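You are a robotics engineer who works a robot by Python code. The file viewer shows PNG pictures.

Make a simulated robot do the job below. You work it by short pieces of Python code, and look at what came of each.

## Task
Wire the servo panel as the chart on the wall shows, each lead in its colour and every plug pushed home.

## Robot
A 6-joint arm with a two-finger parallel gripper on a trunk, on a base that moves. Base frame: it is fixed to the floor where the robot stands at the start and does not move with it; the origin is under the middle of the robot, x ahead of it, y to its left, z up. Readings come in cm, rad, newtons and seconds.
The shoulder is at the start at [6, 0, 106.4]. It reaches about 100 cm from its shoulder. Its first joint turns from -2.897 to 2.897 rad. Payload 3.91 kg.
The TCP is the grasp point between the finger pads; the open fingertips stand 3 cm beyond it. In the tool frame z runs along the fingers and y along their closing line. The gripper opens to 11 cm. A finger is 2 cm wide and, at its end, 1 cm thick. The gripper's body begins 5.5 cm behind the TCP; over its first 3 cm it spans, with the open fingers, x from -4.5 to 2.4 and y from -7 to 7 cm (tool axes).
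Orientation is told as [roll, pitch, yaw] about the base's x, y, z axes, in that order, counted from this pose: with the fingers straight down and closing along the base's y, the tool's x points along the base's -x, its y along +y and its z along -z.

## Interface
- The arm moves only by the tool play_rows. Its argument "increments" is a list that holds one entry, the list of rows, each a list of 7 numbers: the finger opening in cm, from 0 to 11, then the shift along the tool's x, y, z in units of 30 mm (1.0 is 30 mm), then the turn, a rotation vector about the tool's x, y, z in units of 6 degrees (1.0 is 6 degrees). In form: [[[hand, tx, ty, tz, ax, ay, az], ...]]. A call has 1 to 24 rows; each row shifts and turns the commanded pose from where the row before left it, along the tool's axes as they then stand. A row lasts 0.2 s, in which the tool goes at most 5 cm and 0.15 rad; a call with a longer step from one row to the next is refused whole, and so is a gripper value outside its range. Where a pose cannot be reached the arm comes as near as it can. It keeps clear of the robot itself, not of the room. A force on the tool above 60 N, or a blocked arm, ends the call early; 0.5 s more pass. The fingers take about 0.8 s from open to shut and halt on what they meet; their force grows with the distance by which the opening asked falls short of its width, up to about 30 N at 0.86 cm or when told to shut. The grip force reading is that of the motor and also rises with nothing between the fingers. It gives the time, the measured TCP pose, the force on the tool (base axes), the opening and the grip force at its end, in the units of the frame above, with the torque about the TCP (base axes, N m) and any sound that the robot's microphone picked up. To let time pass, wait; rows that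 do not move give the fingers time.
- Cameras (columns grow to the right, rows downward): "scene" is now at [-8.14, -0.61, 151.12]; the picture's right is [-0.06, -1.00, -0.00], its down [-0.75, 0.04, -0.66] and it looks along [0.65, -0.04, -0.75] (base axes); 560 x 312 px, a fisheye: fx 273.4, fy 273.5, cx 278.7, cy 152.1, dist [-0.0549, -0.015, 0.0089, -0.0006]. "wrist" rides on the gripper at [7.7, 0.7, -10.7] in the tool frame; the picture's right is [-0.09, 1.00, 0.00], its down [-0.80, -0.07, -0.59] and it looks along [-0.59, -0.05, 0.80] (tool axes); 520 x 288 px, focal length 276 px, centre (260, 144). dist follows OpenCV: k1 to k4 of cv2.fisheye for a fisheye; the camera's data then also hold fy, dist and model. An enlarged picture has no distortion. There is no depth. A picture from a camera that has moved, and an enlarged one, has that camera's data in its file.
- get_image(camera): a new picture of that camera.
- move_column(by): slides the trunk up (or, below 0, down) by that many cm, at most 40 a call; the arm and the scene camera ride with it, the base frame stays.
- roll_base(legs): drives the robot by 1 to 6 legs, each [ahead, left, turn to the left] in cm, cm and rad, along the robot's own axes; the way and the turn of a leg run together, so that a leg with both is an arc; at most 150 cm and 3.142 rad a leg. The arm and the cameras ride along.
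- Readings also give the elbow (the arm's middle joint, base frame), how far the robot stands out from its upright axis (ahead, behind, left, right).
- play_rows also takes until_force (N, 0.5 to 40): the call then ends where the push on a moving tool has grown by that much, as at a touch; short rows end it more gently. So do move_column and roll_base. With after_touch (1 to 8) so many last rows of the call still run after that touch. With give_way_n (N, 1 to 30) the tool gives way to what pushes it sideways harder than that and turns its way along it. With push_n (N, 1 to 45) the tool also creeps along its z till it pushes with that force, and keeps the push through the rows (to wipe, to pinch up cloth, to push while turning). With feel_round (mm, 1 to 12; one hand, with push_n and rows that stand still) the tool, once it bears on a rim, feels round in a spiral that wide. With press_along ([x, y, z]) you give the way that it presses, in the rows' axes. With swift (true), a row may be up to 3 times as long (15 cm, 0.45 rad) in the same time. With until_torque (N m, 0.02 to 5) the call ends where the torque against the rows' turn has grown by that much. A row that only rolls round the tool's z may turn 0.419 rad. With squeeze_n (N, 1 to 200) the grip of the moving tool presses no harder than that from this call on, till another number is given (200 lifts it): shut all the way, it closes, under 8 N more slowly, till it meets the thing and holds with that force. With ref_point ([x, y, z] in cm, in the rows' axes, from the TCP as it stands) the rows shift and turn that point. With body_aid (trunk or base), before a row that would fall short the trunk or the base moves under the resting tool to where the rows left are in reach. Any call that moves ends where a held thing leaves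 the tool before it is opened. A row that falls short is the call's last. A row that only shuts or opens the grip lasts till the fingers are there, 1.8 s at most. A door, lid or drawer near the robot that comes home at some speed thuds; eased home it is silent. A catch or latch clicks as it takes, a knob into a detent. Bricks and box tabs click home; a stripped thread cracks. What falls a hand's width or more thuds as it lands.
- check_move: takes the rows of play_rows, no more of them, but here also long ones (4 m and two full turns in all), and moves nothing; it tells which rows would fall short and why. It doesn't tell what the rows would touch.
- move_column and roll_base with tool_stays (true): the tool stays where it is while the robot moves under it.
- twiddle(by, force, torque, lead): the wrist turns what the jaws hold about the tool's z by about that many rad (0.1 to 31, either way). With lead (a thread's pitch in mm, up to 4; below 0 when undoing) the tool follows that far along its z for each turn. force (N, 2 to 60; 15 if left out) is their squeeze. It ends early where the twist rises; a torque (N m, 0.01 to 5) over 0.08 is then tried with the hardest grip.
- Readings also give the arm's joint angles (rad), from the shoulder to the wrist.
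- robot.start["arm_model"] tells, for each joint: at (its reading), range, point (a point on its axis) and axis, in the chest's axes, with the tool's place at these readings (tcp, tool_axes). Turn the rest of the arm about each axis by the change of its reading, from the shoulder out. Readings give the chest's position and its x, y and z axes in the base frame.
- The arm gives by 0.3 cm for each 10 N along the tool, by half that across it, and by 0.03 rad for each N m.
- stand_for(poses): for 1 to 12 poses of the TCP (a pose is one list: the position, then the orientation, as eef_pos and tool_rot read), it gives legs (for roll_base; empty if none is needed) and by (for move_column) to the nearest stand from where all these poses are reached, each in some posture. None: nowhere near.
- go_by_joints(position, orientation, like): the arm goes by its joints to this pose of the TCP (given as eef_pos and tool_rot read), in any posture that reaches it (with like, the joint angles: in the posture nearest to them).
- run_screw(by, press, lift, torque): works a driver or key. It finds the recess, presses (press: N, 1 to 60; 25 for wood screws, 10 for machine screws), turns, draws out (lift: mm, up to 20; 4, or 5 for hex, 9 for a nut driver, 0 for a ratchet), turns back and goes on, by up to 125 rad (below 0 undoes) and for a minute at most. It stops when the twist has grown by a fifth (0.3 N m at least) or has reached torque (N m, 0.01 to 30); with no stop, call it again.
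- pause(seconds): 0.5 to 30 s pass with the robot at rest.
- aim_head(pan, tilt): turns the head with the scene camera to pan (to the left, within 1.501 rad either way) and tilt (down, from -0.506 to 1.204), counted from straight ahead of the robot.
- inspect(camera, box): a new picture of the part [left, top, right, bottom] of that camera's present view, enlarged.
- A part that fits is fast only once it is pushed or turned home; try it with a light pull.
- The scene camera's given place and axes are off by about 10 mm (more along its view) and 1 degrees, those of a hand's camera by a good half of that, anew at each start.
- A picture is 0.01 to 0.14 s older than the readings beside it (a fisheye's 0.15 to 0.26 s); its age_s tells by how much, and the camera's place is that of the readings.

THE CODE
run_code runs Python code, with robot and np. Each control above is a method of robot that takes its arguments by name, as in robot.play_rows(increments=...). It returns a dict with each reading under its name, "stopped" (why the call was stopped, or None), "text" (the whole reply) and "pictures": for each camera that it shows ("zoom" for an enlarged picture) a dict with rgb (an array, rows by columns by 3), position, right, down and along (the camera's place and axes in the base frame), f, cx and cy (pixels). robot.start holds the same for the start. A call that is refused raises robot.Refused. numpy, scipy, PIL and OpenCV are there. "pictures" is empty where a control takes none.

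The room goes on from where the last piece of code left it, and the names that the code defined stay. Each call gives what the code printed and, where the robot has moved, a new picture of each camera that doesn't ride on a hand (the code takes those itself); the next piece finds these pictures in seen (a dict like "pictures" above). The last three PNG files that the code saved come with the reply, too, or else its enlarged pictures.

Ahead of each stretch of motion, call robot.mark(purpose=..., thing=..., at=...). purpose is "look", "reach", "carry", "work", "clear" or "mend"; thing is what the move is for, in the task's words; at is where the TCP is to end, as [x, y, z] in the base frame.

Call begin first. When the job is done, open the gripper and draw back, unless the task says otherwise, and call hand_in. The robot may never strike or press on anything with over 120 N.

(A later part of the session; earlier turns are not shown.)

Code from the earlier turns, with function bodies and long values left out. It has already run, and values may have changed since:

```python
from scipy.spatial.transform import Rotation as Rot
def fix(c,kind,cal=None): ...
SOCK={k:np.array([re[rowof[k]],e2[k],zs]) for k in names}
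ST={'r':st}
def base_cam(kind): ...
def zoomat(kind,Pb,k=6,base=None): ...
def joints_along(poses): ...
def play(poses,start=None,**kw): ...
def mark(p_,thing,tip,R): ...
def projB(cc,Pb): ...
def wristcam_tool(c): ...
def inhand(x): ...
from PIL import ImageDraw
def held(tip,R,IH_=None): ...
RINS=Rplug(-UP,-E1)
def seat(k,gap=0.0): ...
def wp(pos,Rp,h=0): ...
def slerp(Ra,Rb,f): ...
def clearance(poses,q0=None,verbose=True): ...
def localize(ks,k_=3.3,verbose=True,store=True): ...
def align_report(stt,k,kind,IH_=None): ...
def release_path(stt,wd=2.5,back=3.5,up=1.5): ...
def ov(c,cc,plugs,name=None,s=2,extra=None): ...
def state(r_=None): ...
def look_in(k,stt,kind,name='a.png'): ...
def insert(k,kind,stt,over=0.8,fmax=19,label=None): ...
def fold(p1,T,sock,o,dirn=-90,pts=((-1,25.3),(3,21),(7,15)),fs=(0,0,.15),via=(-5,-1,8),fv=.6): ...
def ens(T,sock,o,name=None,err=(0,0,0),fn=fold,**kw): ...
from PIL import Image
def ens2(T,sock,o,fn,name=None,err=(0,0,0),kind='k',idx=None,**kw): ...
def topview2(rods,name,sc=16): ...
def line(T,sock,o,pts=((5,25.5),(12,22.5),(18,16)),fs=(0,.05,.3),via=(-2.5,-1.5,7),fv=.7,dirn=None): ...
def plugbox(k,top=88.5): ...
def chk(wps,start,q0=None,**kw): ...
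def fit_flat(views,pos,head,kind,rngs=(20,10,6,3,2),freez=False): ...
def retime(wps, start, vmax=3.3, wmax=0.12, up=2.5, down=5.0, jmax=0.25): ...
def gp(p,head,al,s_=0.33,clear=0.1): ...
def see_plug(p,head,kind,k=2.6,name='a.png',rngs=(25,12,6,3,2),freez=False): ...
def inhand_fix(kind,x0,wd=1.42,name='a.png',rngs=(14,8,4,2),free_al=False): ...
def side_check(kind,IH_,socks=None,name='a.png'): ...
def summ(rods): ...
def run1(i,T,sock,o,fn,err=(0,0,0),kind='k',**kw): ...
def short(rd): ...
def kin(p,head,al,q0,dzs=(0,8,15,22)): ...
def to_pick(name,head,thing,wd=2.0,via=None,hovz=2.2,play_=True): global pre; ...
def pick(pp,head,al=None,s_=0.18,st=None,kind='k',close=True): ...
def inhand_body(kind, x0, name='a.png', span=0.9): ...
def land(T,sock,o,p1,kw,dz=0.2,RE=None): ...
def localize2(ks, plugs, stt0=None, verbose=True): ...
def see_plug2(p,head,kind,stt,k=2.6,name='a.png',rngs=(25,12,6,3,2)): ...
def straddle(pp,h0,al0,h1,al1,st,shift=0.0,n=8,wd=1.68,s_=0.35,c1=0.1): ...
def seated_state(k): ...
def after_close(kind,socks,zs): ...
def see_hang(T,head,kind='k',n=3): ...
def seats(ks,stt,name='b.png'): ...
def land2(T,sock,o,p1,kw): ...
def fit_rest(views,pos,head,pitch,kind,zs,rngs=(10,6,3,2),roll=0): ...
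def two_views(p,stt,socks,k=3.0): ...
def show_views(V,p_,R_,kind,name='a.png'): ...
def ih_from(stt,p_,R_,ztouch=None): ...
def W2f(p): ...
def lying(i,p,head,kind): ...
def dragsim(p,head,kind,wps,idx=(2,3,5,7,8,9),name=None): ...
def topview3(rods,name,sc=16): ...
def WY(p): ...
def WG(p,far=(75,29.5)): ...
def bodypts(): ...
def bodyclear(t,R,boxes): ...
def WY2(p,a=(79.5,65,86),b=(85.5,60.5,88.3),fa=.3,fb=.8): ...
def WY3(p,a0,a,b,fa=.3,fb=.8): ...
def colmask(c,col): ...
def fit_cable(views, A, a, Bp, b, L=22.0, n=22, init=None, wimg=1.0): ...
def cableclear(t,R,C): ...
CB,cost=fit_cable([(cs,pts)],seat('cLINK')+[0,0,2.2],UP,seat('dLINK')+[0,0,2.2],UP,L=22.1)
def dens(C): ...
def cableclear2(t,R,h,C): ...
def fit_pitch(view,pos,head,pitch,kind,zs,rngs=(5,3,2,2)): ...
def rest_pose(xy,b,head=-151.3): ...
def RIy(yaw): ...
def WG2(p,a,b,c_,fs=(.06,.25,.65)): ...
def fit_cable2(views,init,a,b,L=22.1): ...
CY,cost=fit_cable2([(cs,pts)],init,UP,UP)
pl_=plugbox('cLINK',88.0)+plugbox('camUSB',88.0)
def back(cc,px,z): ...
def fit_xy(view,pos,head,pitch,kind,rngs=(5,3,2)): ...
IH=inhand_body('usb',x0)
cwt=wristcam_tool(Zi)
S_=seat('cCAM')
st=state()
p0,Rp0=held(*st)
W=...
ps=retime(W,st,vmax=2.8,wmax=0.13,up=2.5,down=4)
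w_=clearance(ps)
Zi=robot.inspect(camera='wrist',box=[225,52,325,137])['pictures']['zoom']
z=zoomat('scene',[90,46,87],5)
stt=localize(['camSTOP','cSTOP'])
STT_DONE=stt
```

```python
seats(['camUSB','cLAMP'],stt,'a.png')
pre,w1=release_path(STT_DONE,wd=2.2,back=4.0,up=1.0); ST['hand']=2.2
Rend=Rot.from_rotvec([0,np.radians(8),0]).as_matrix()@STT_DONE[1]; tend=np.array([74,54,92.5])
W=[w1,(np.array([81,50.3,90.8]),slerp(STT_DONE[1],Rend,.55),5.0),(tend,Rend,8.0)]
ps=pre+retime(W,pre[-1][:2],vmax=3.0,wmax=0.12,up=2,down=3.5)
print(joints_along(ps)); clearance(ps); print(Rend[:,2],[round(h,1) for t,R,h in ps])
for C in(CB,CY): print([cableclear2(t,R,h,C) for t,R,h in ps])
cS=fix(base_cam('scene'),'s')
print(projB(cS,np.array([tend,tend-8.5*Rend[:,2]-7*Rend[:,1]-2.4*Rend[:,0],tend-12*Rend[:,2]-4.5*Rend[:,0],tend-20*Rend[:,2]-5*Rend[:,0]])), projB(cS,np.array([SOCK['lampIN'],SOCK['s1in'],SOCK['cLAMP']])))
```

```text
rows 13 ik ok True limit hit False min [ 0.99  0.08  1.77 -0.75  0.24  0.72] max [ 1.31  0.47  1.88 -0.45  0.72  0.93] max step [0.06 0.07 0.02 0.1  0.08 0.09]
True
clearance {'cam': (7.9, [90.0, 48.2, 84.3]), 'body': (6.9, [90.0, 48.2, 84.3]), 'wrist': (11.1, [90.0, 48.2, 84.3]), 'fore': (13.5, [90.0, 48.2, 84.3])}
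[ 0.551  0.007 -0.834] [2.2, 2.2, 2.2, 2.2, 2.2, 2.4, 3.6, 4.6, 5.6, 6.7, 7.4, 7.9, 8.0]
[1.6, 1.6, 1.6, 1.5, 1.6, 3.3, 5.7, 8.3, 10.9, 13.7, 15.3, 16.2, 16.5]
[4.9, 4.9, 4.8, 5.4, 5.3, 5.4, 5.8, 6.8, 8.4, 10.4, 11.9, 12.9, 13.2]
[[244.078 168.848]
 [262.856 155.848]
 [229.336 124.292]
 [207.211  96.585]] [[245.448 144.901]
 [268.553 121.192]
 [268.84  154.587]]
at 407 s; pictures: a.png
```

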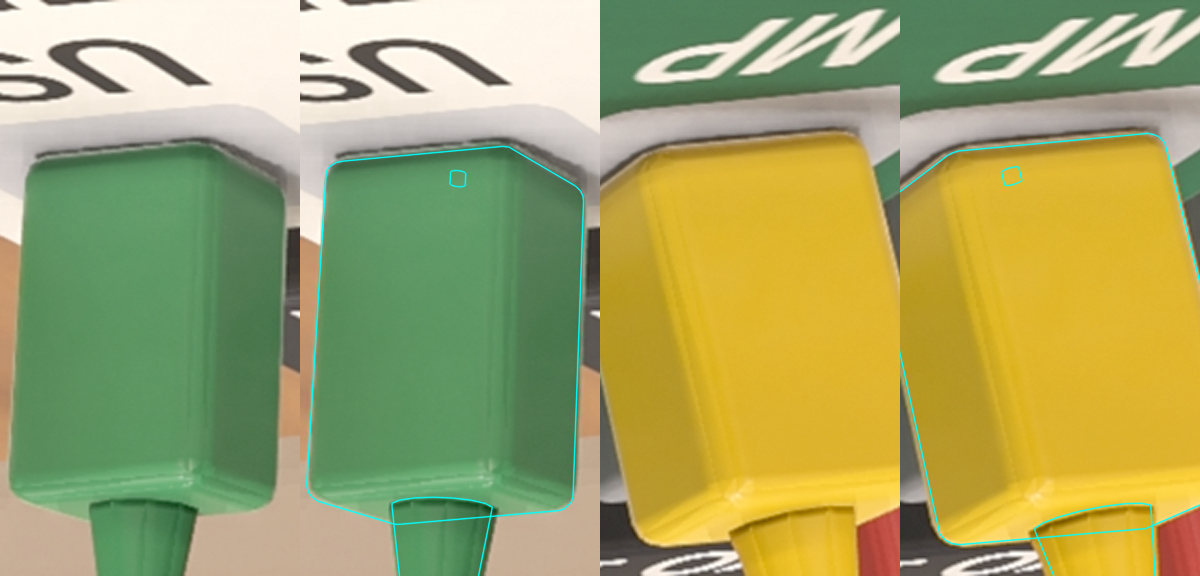

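```python
tend=np.array([68,59,91.0])
print(projB(cS,np.array([tend,tend-8.5*Rend[:,2]-7*Rend[:,1]-2.4*Rend[:,0],tend-12*Rend[:,2]-4.5*Rend[:,0],tend-20*Rend[:,2]-5*Rend[:,0]])))
W=[w1,(np.array([80,51.0,90.5]),slerp(STT_DONE[1],Rend,.55),5.0),(tend,Rend,9.0)]
ps=pre+retime(W,pre[-1][:2],vmax=3.2,wmax=0.12,up=2,down=3.5)
assert joints_along(ps); w_=clearance(ps); assert min(v[0] for v in w_.values())>3
assert min(cableclear2(t,R,h,C) for t,R,h in ps for C in(CB,CY))>1.2
mark('clear','green lead, second plug',tend,Rend); play(ps,STT_DONE)
z=zoomat('scene',[97,53,86],3.6); Image.fromarray(z['rgb']).resize((1400,1400),Image.LANCZOS).save('a.png')
Image.fromarray(base_cam('wrist')['rgb']).resize((1560,864),Image.LANCZOS).save('b.png')
z=robot.inspect(camera='scene',box=[335,25,505,170])['pictures']['zoom']; Image.fromarray(z['rgb']).resize((z['rgb'].shape[1]*2,z['rgb'].shape[0]*2),Image.LANCZOS).save('c.png')
```

```text
[[207.429 181.464]
 [218.815 170.875]
 [184.935 138.572]
 [154.622 112.672]]
rows 15 ik ok True limit hit False min [ 0.74  0.03  1.77 -0.75  0.24  0.74] max [ 1.31  0.47  2.   -0.49  0.78  1.19] max step [0.09 0.07 0.04 0.1  0.07 0.09]
clearance {'cam': (7.9, [90.0, 48.2, 84.3]), 'body': (6.9, [90.0, 48.2, 84.3]), 'wrist': (11.1, [90.0, 48.2, 84.3]), 'fore': (13.5, [90.0, 48.2, 84.3])}
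t=411.7 tip [67.99 59.19 91.12] z [ 0.553  0.006 -0.833] y [0.006 1.    0.011] F [-0.4  0.3 -0.1] w 8.96 gf 0.2 q [ 0.74  0.04  1.99 -0.61  0.78  1.21] stop: None
    ["joints allow a turn about the tool's z of: [1.745, -4.189]"]
    err [-0.05  0.15  0.1 ] [ 0.001  0.001 -0.004]
at 412 s; pictures: scene, a.png, b.png, c.png
```

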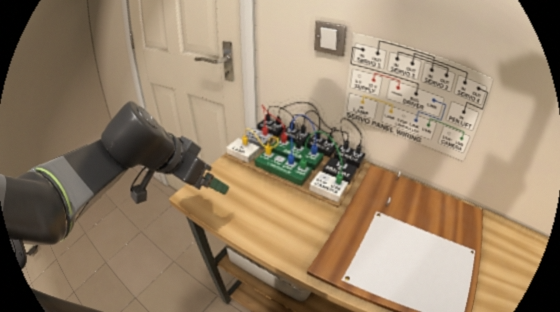

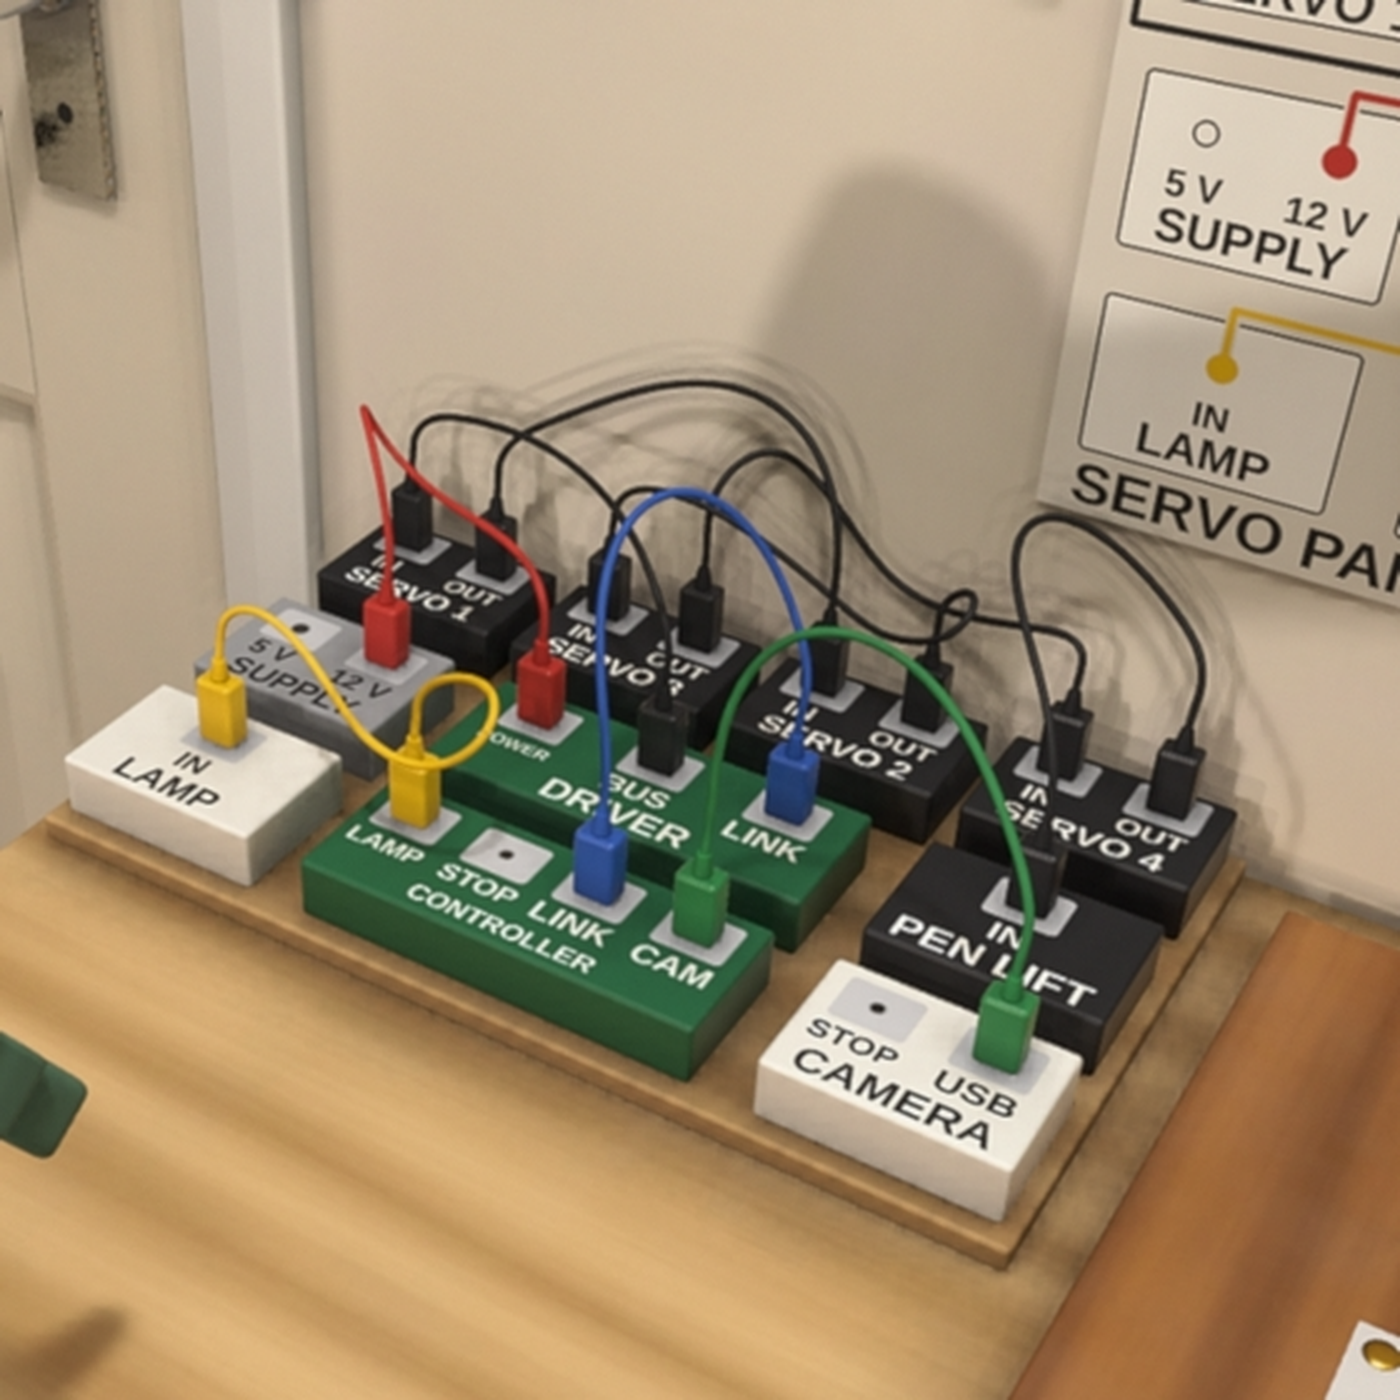

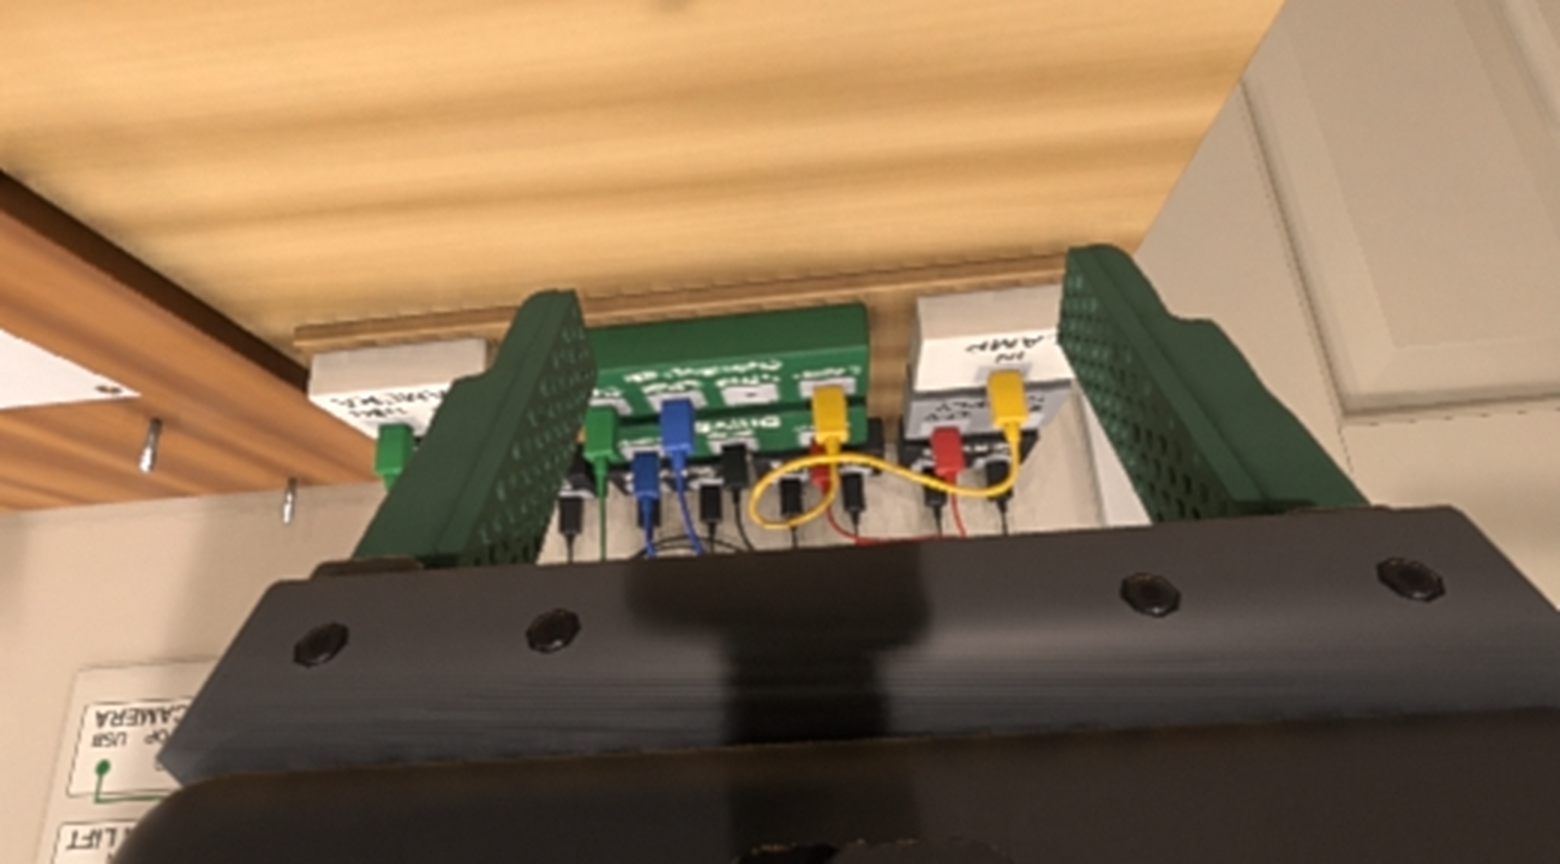

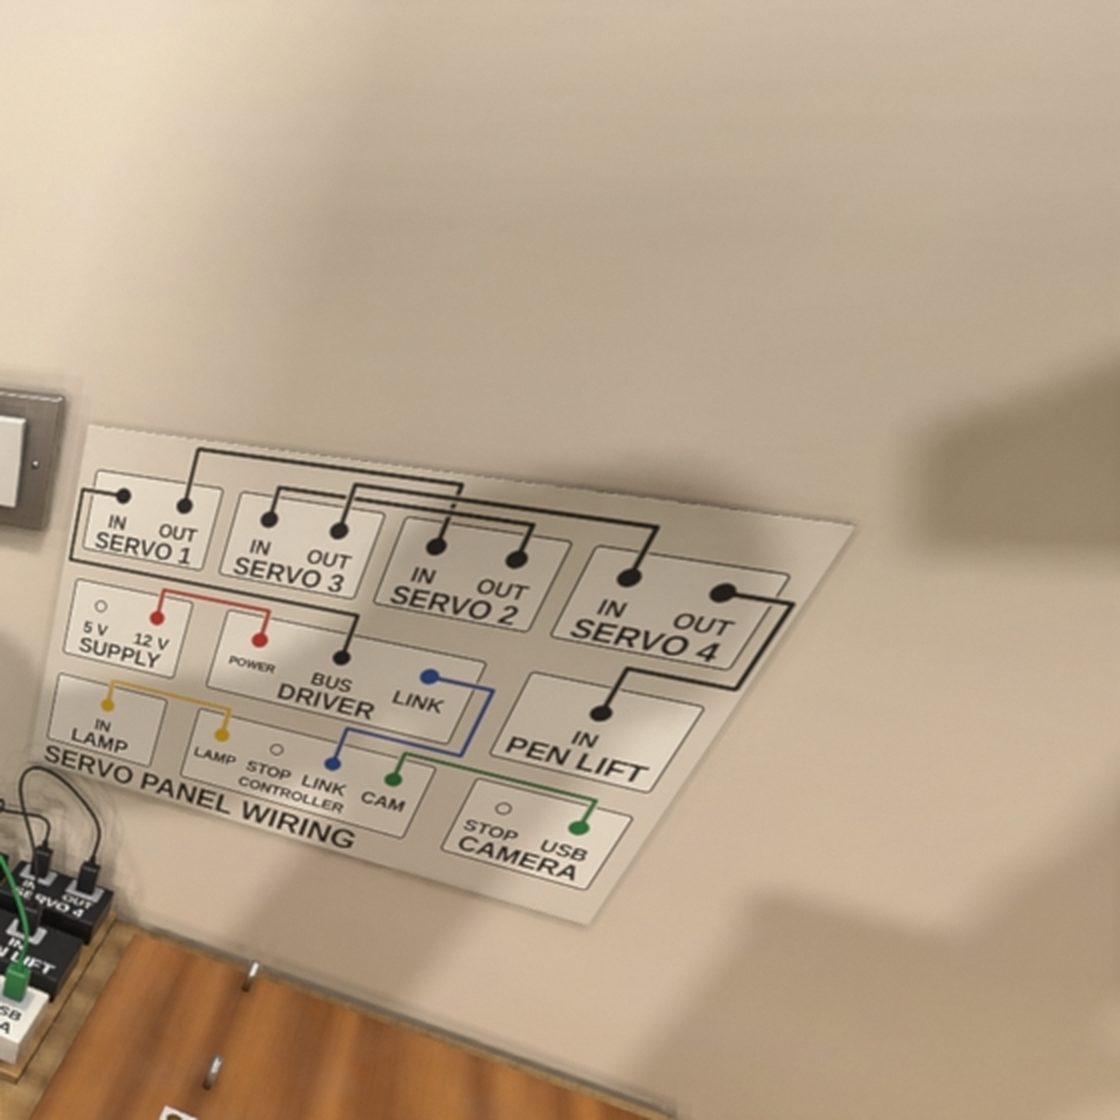

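```python
ks=[k for k in SOCK if k not in('5V','cSTOP','camSTOP')]; tiles=[]
for k in ks:
    c=zoomat('scene',seat(k),6); cc=fix(c,'s'); cc['cx']+=-1.6; cc['cy']+=-0.7
    im=ov(c,cc,[(seat(k),RINS,'none')],None,4); u,v=(projB(cc,seat(k))[0]*4).astype(int)
    t=Image.fromarray(im[v-170:v+170,u-120:u+120]); ImageDraw.Draw(t).text((4,4),k,fill='magenta'); tiles.append(np.array(t))
Image.fromarray(np.vstack([np.hstack(tiles[i:i+6]) for i in(0,6,12)])).save('a.png')
ims=[]
for bx in([180,112,267,185],[262,108,349,181]):
    z=robot.inspect(camera='wrist',box=bx)['pictures']['zoom']; ims.append(np.array(Image.fromarray((np.clip((z['rgb']/255.)**0.7,0,1)*255).astype(np.uint8)).resize((1560,864),Image.LANCZOS).rotate(180)))
Image.fromarray(ims[1]).save('b.png'); Image.fromarray(ims[0]).save('c.png')
```

```text
at 412 s; pictures: a.png, b.png, c.png
```

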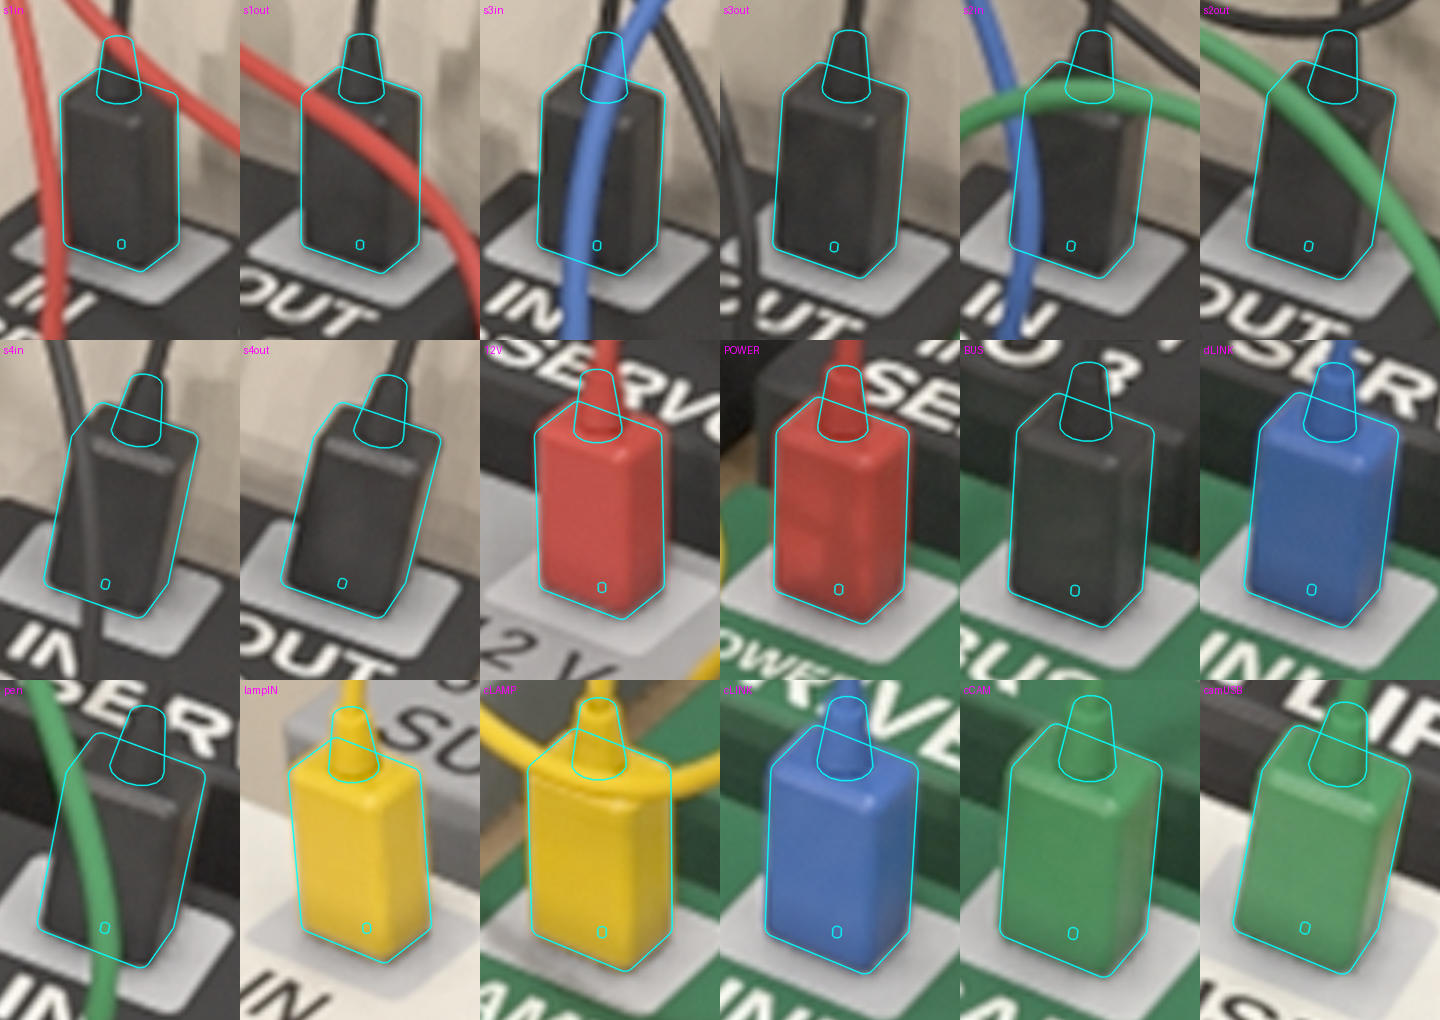

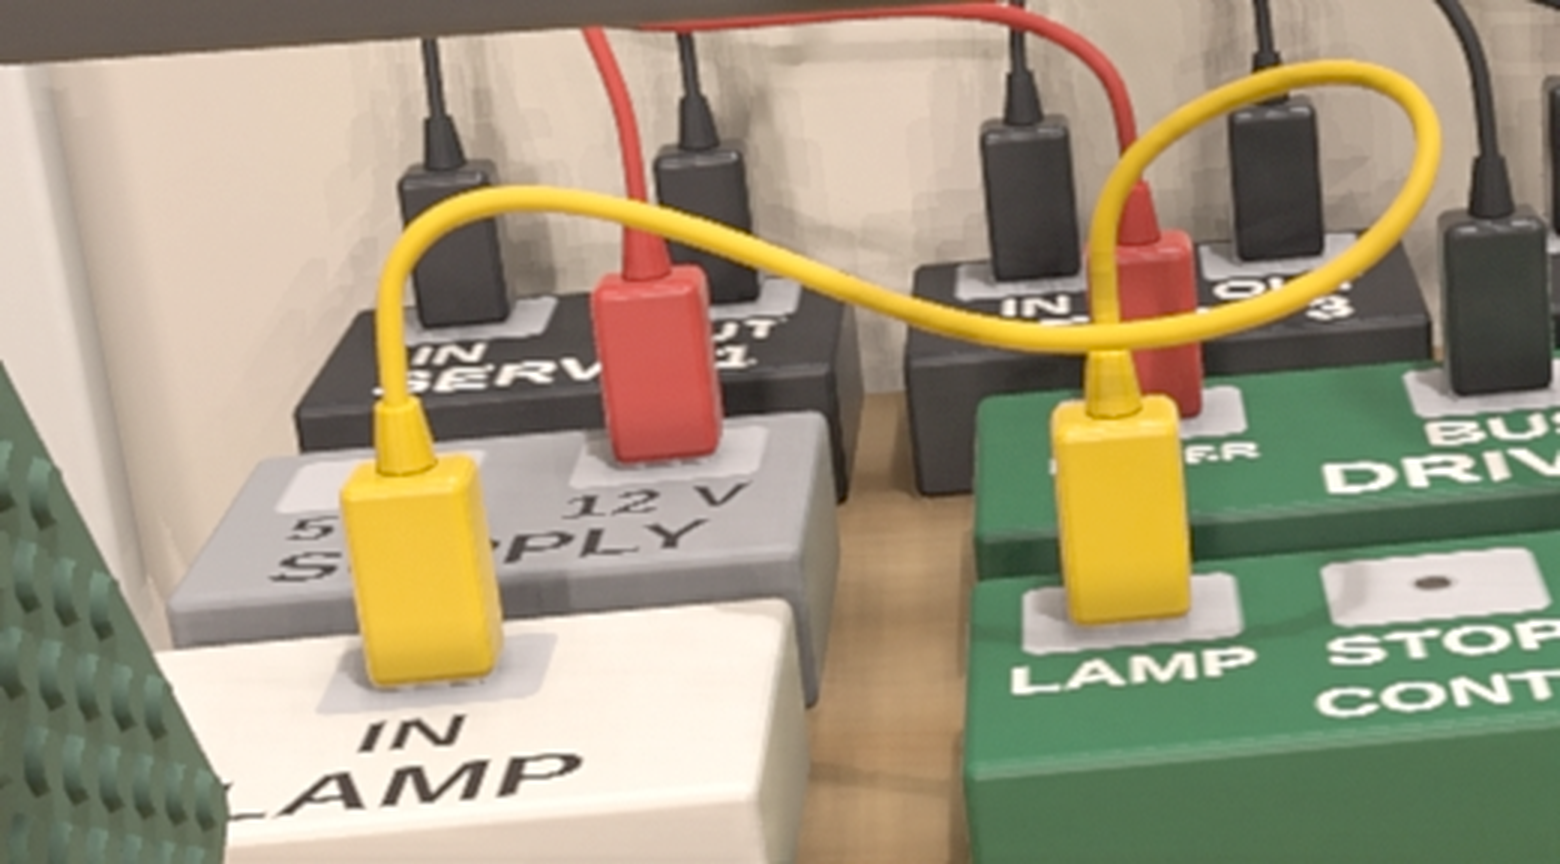

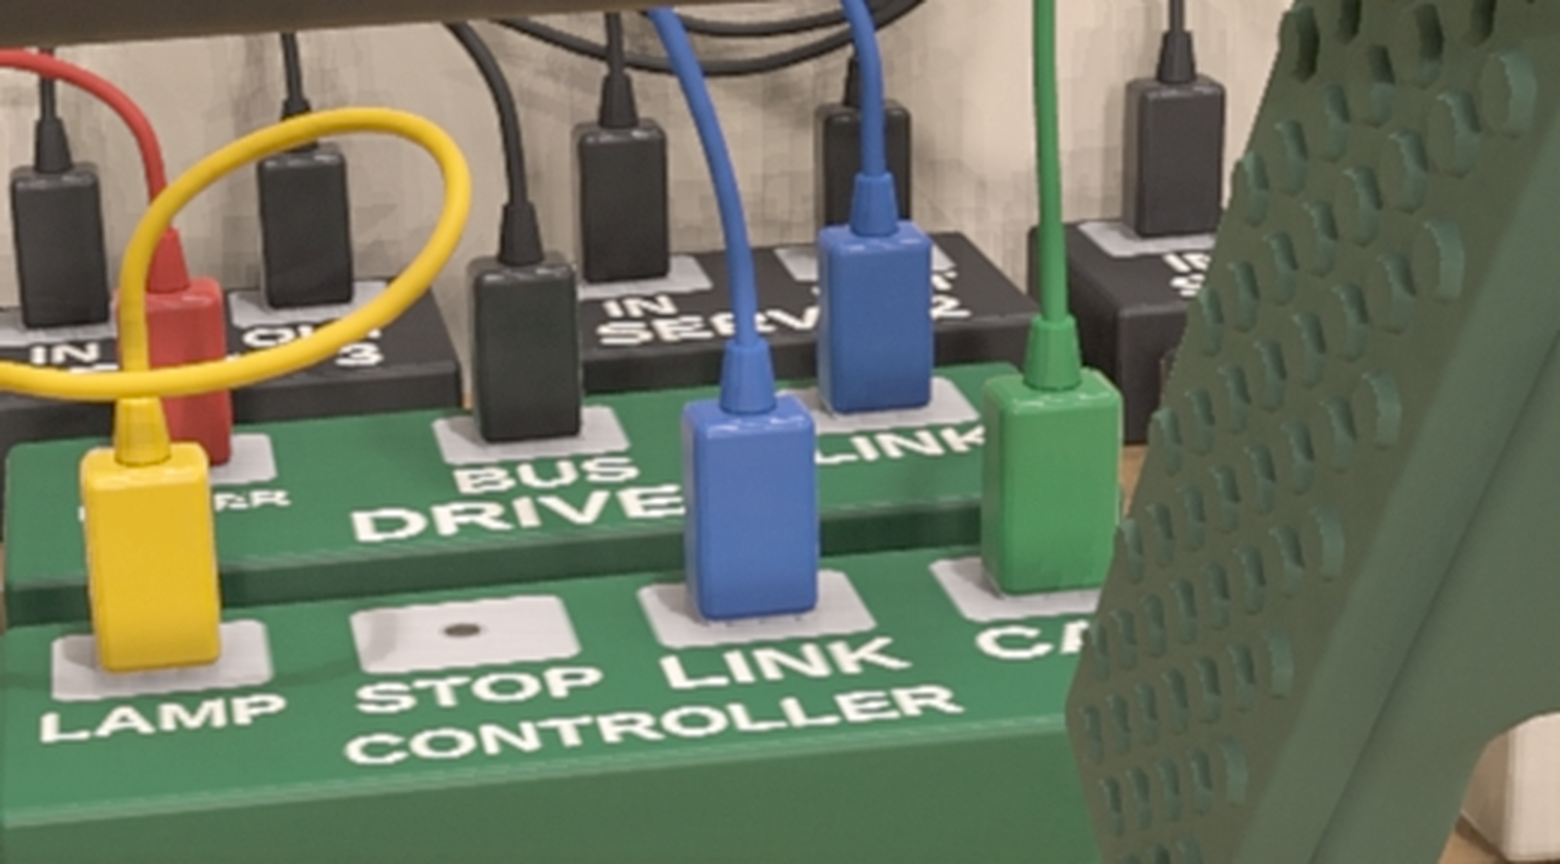

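Request:
hand_in()

```text
Handed in.
```

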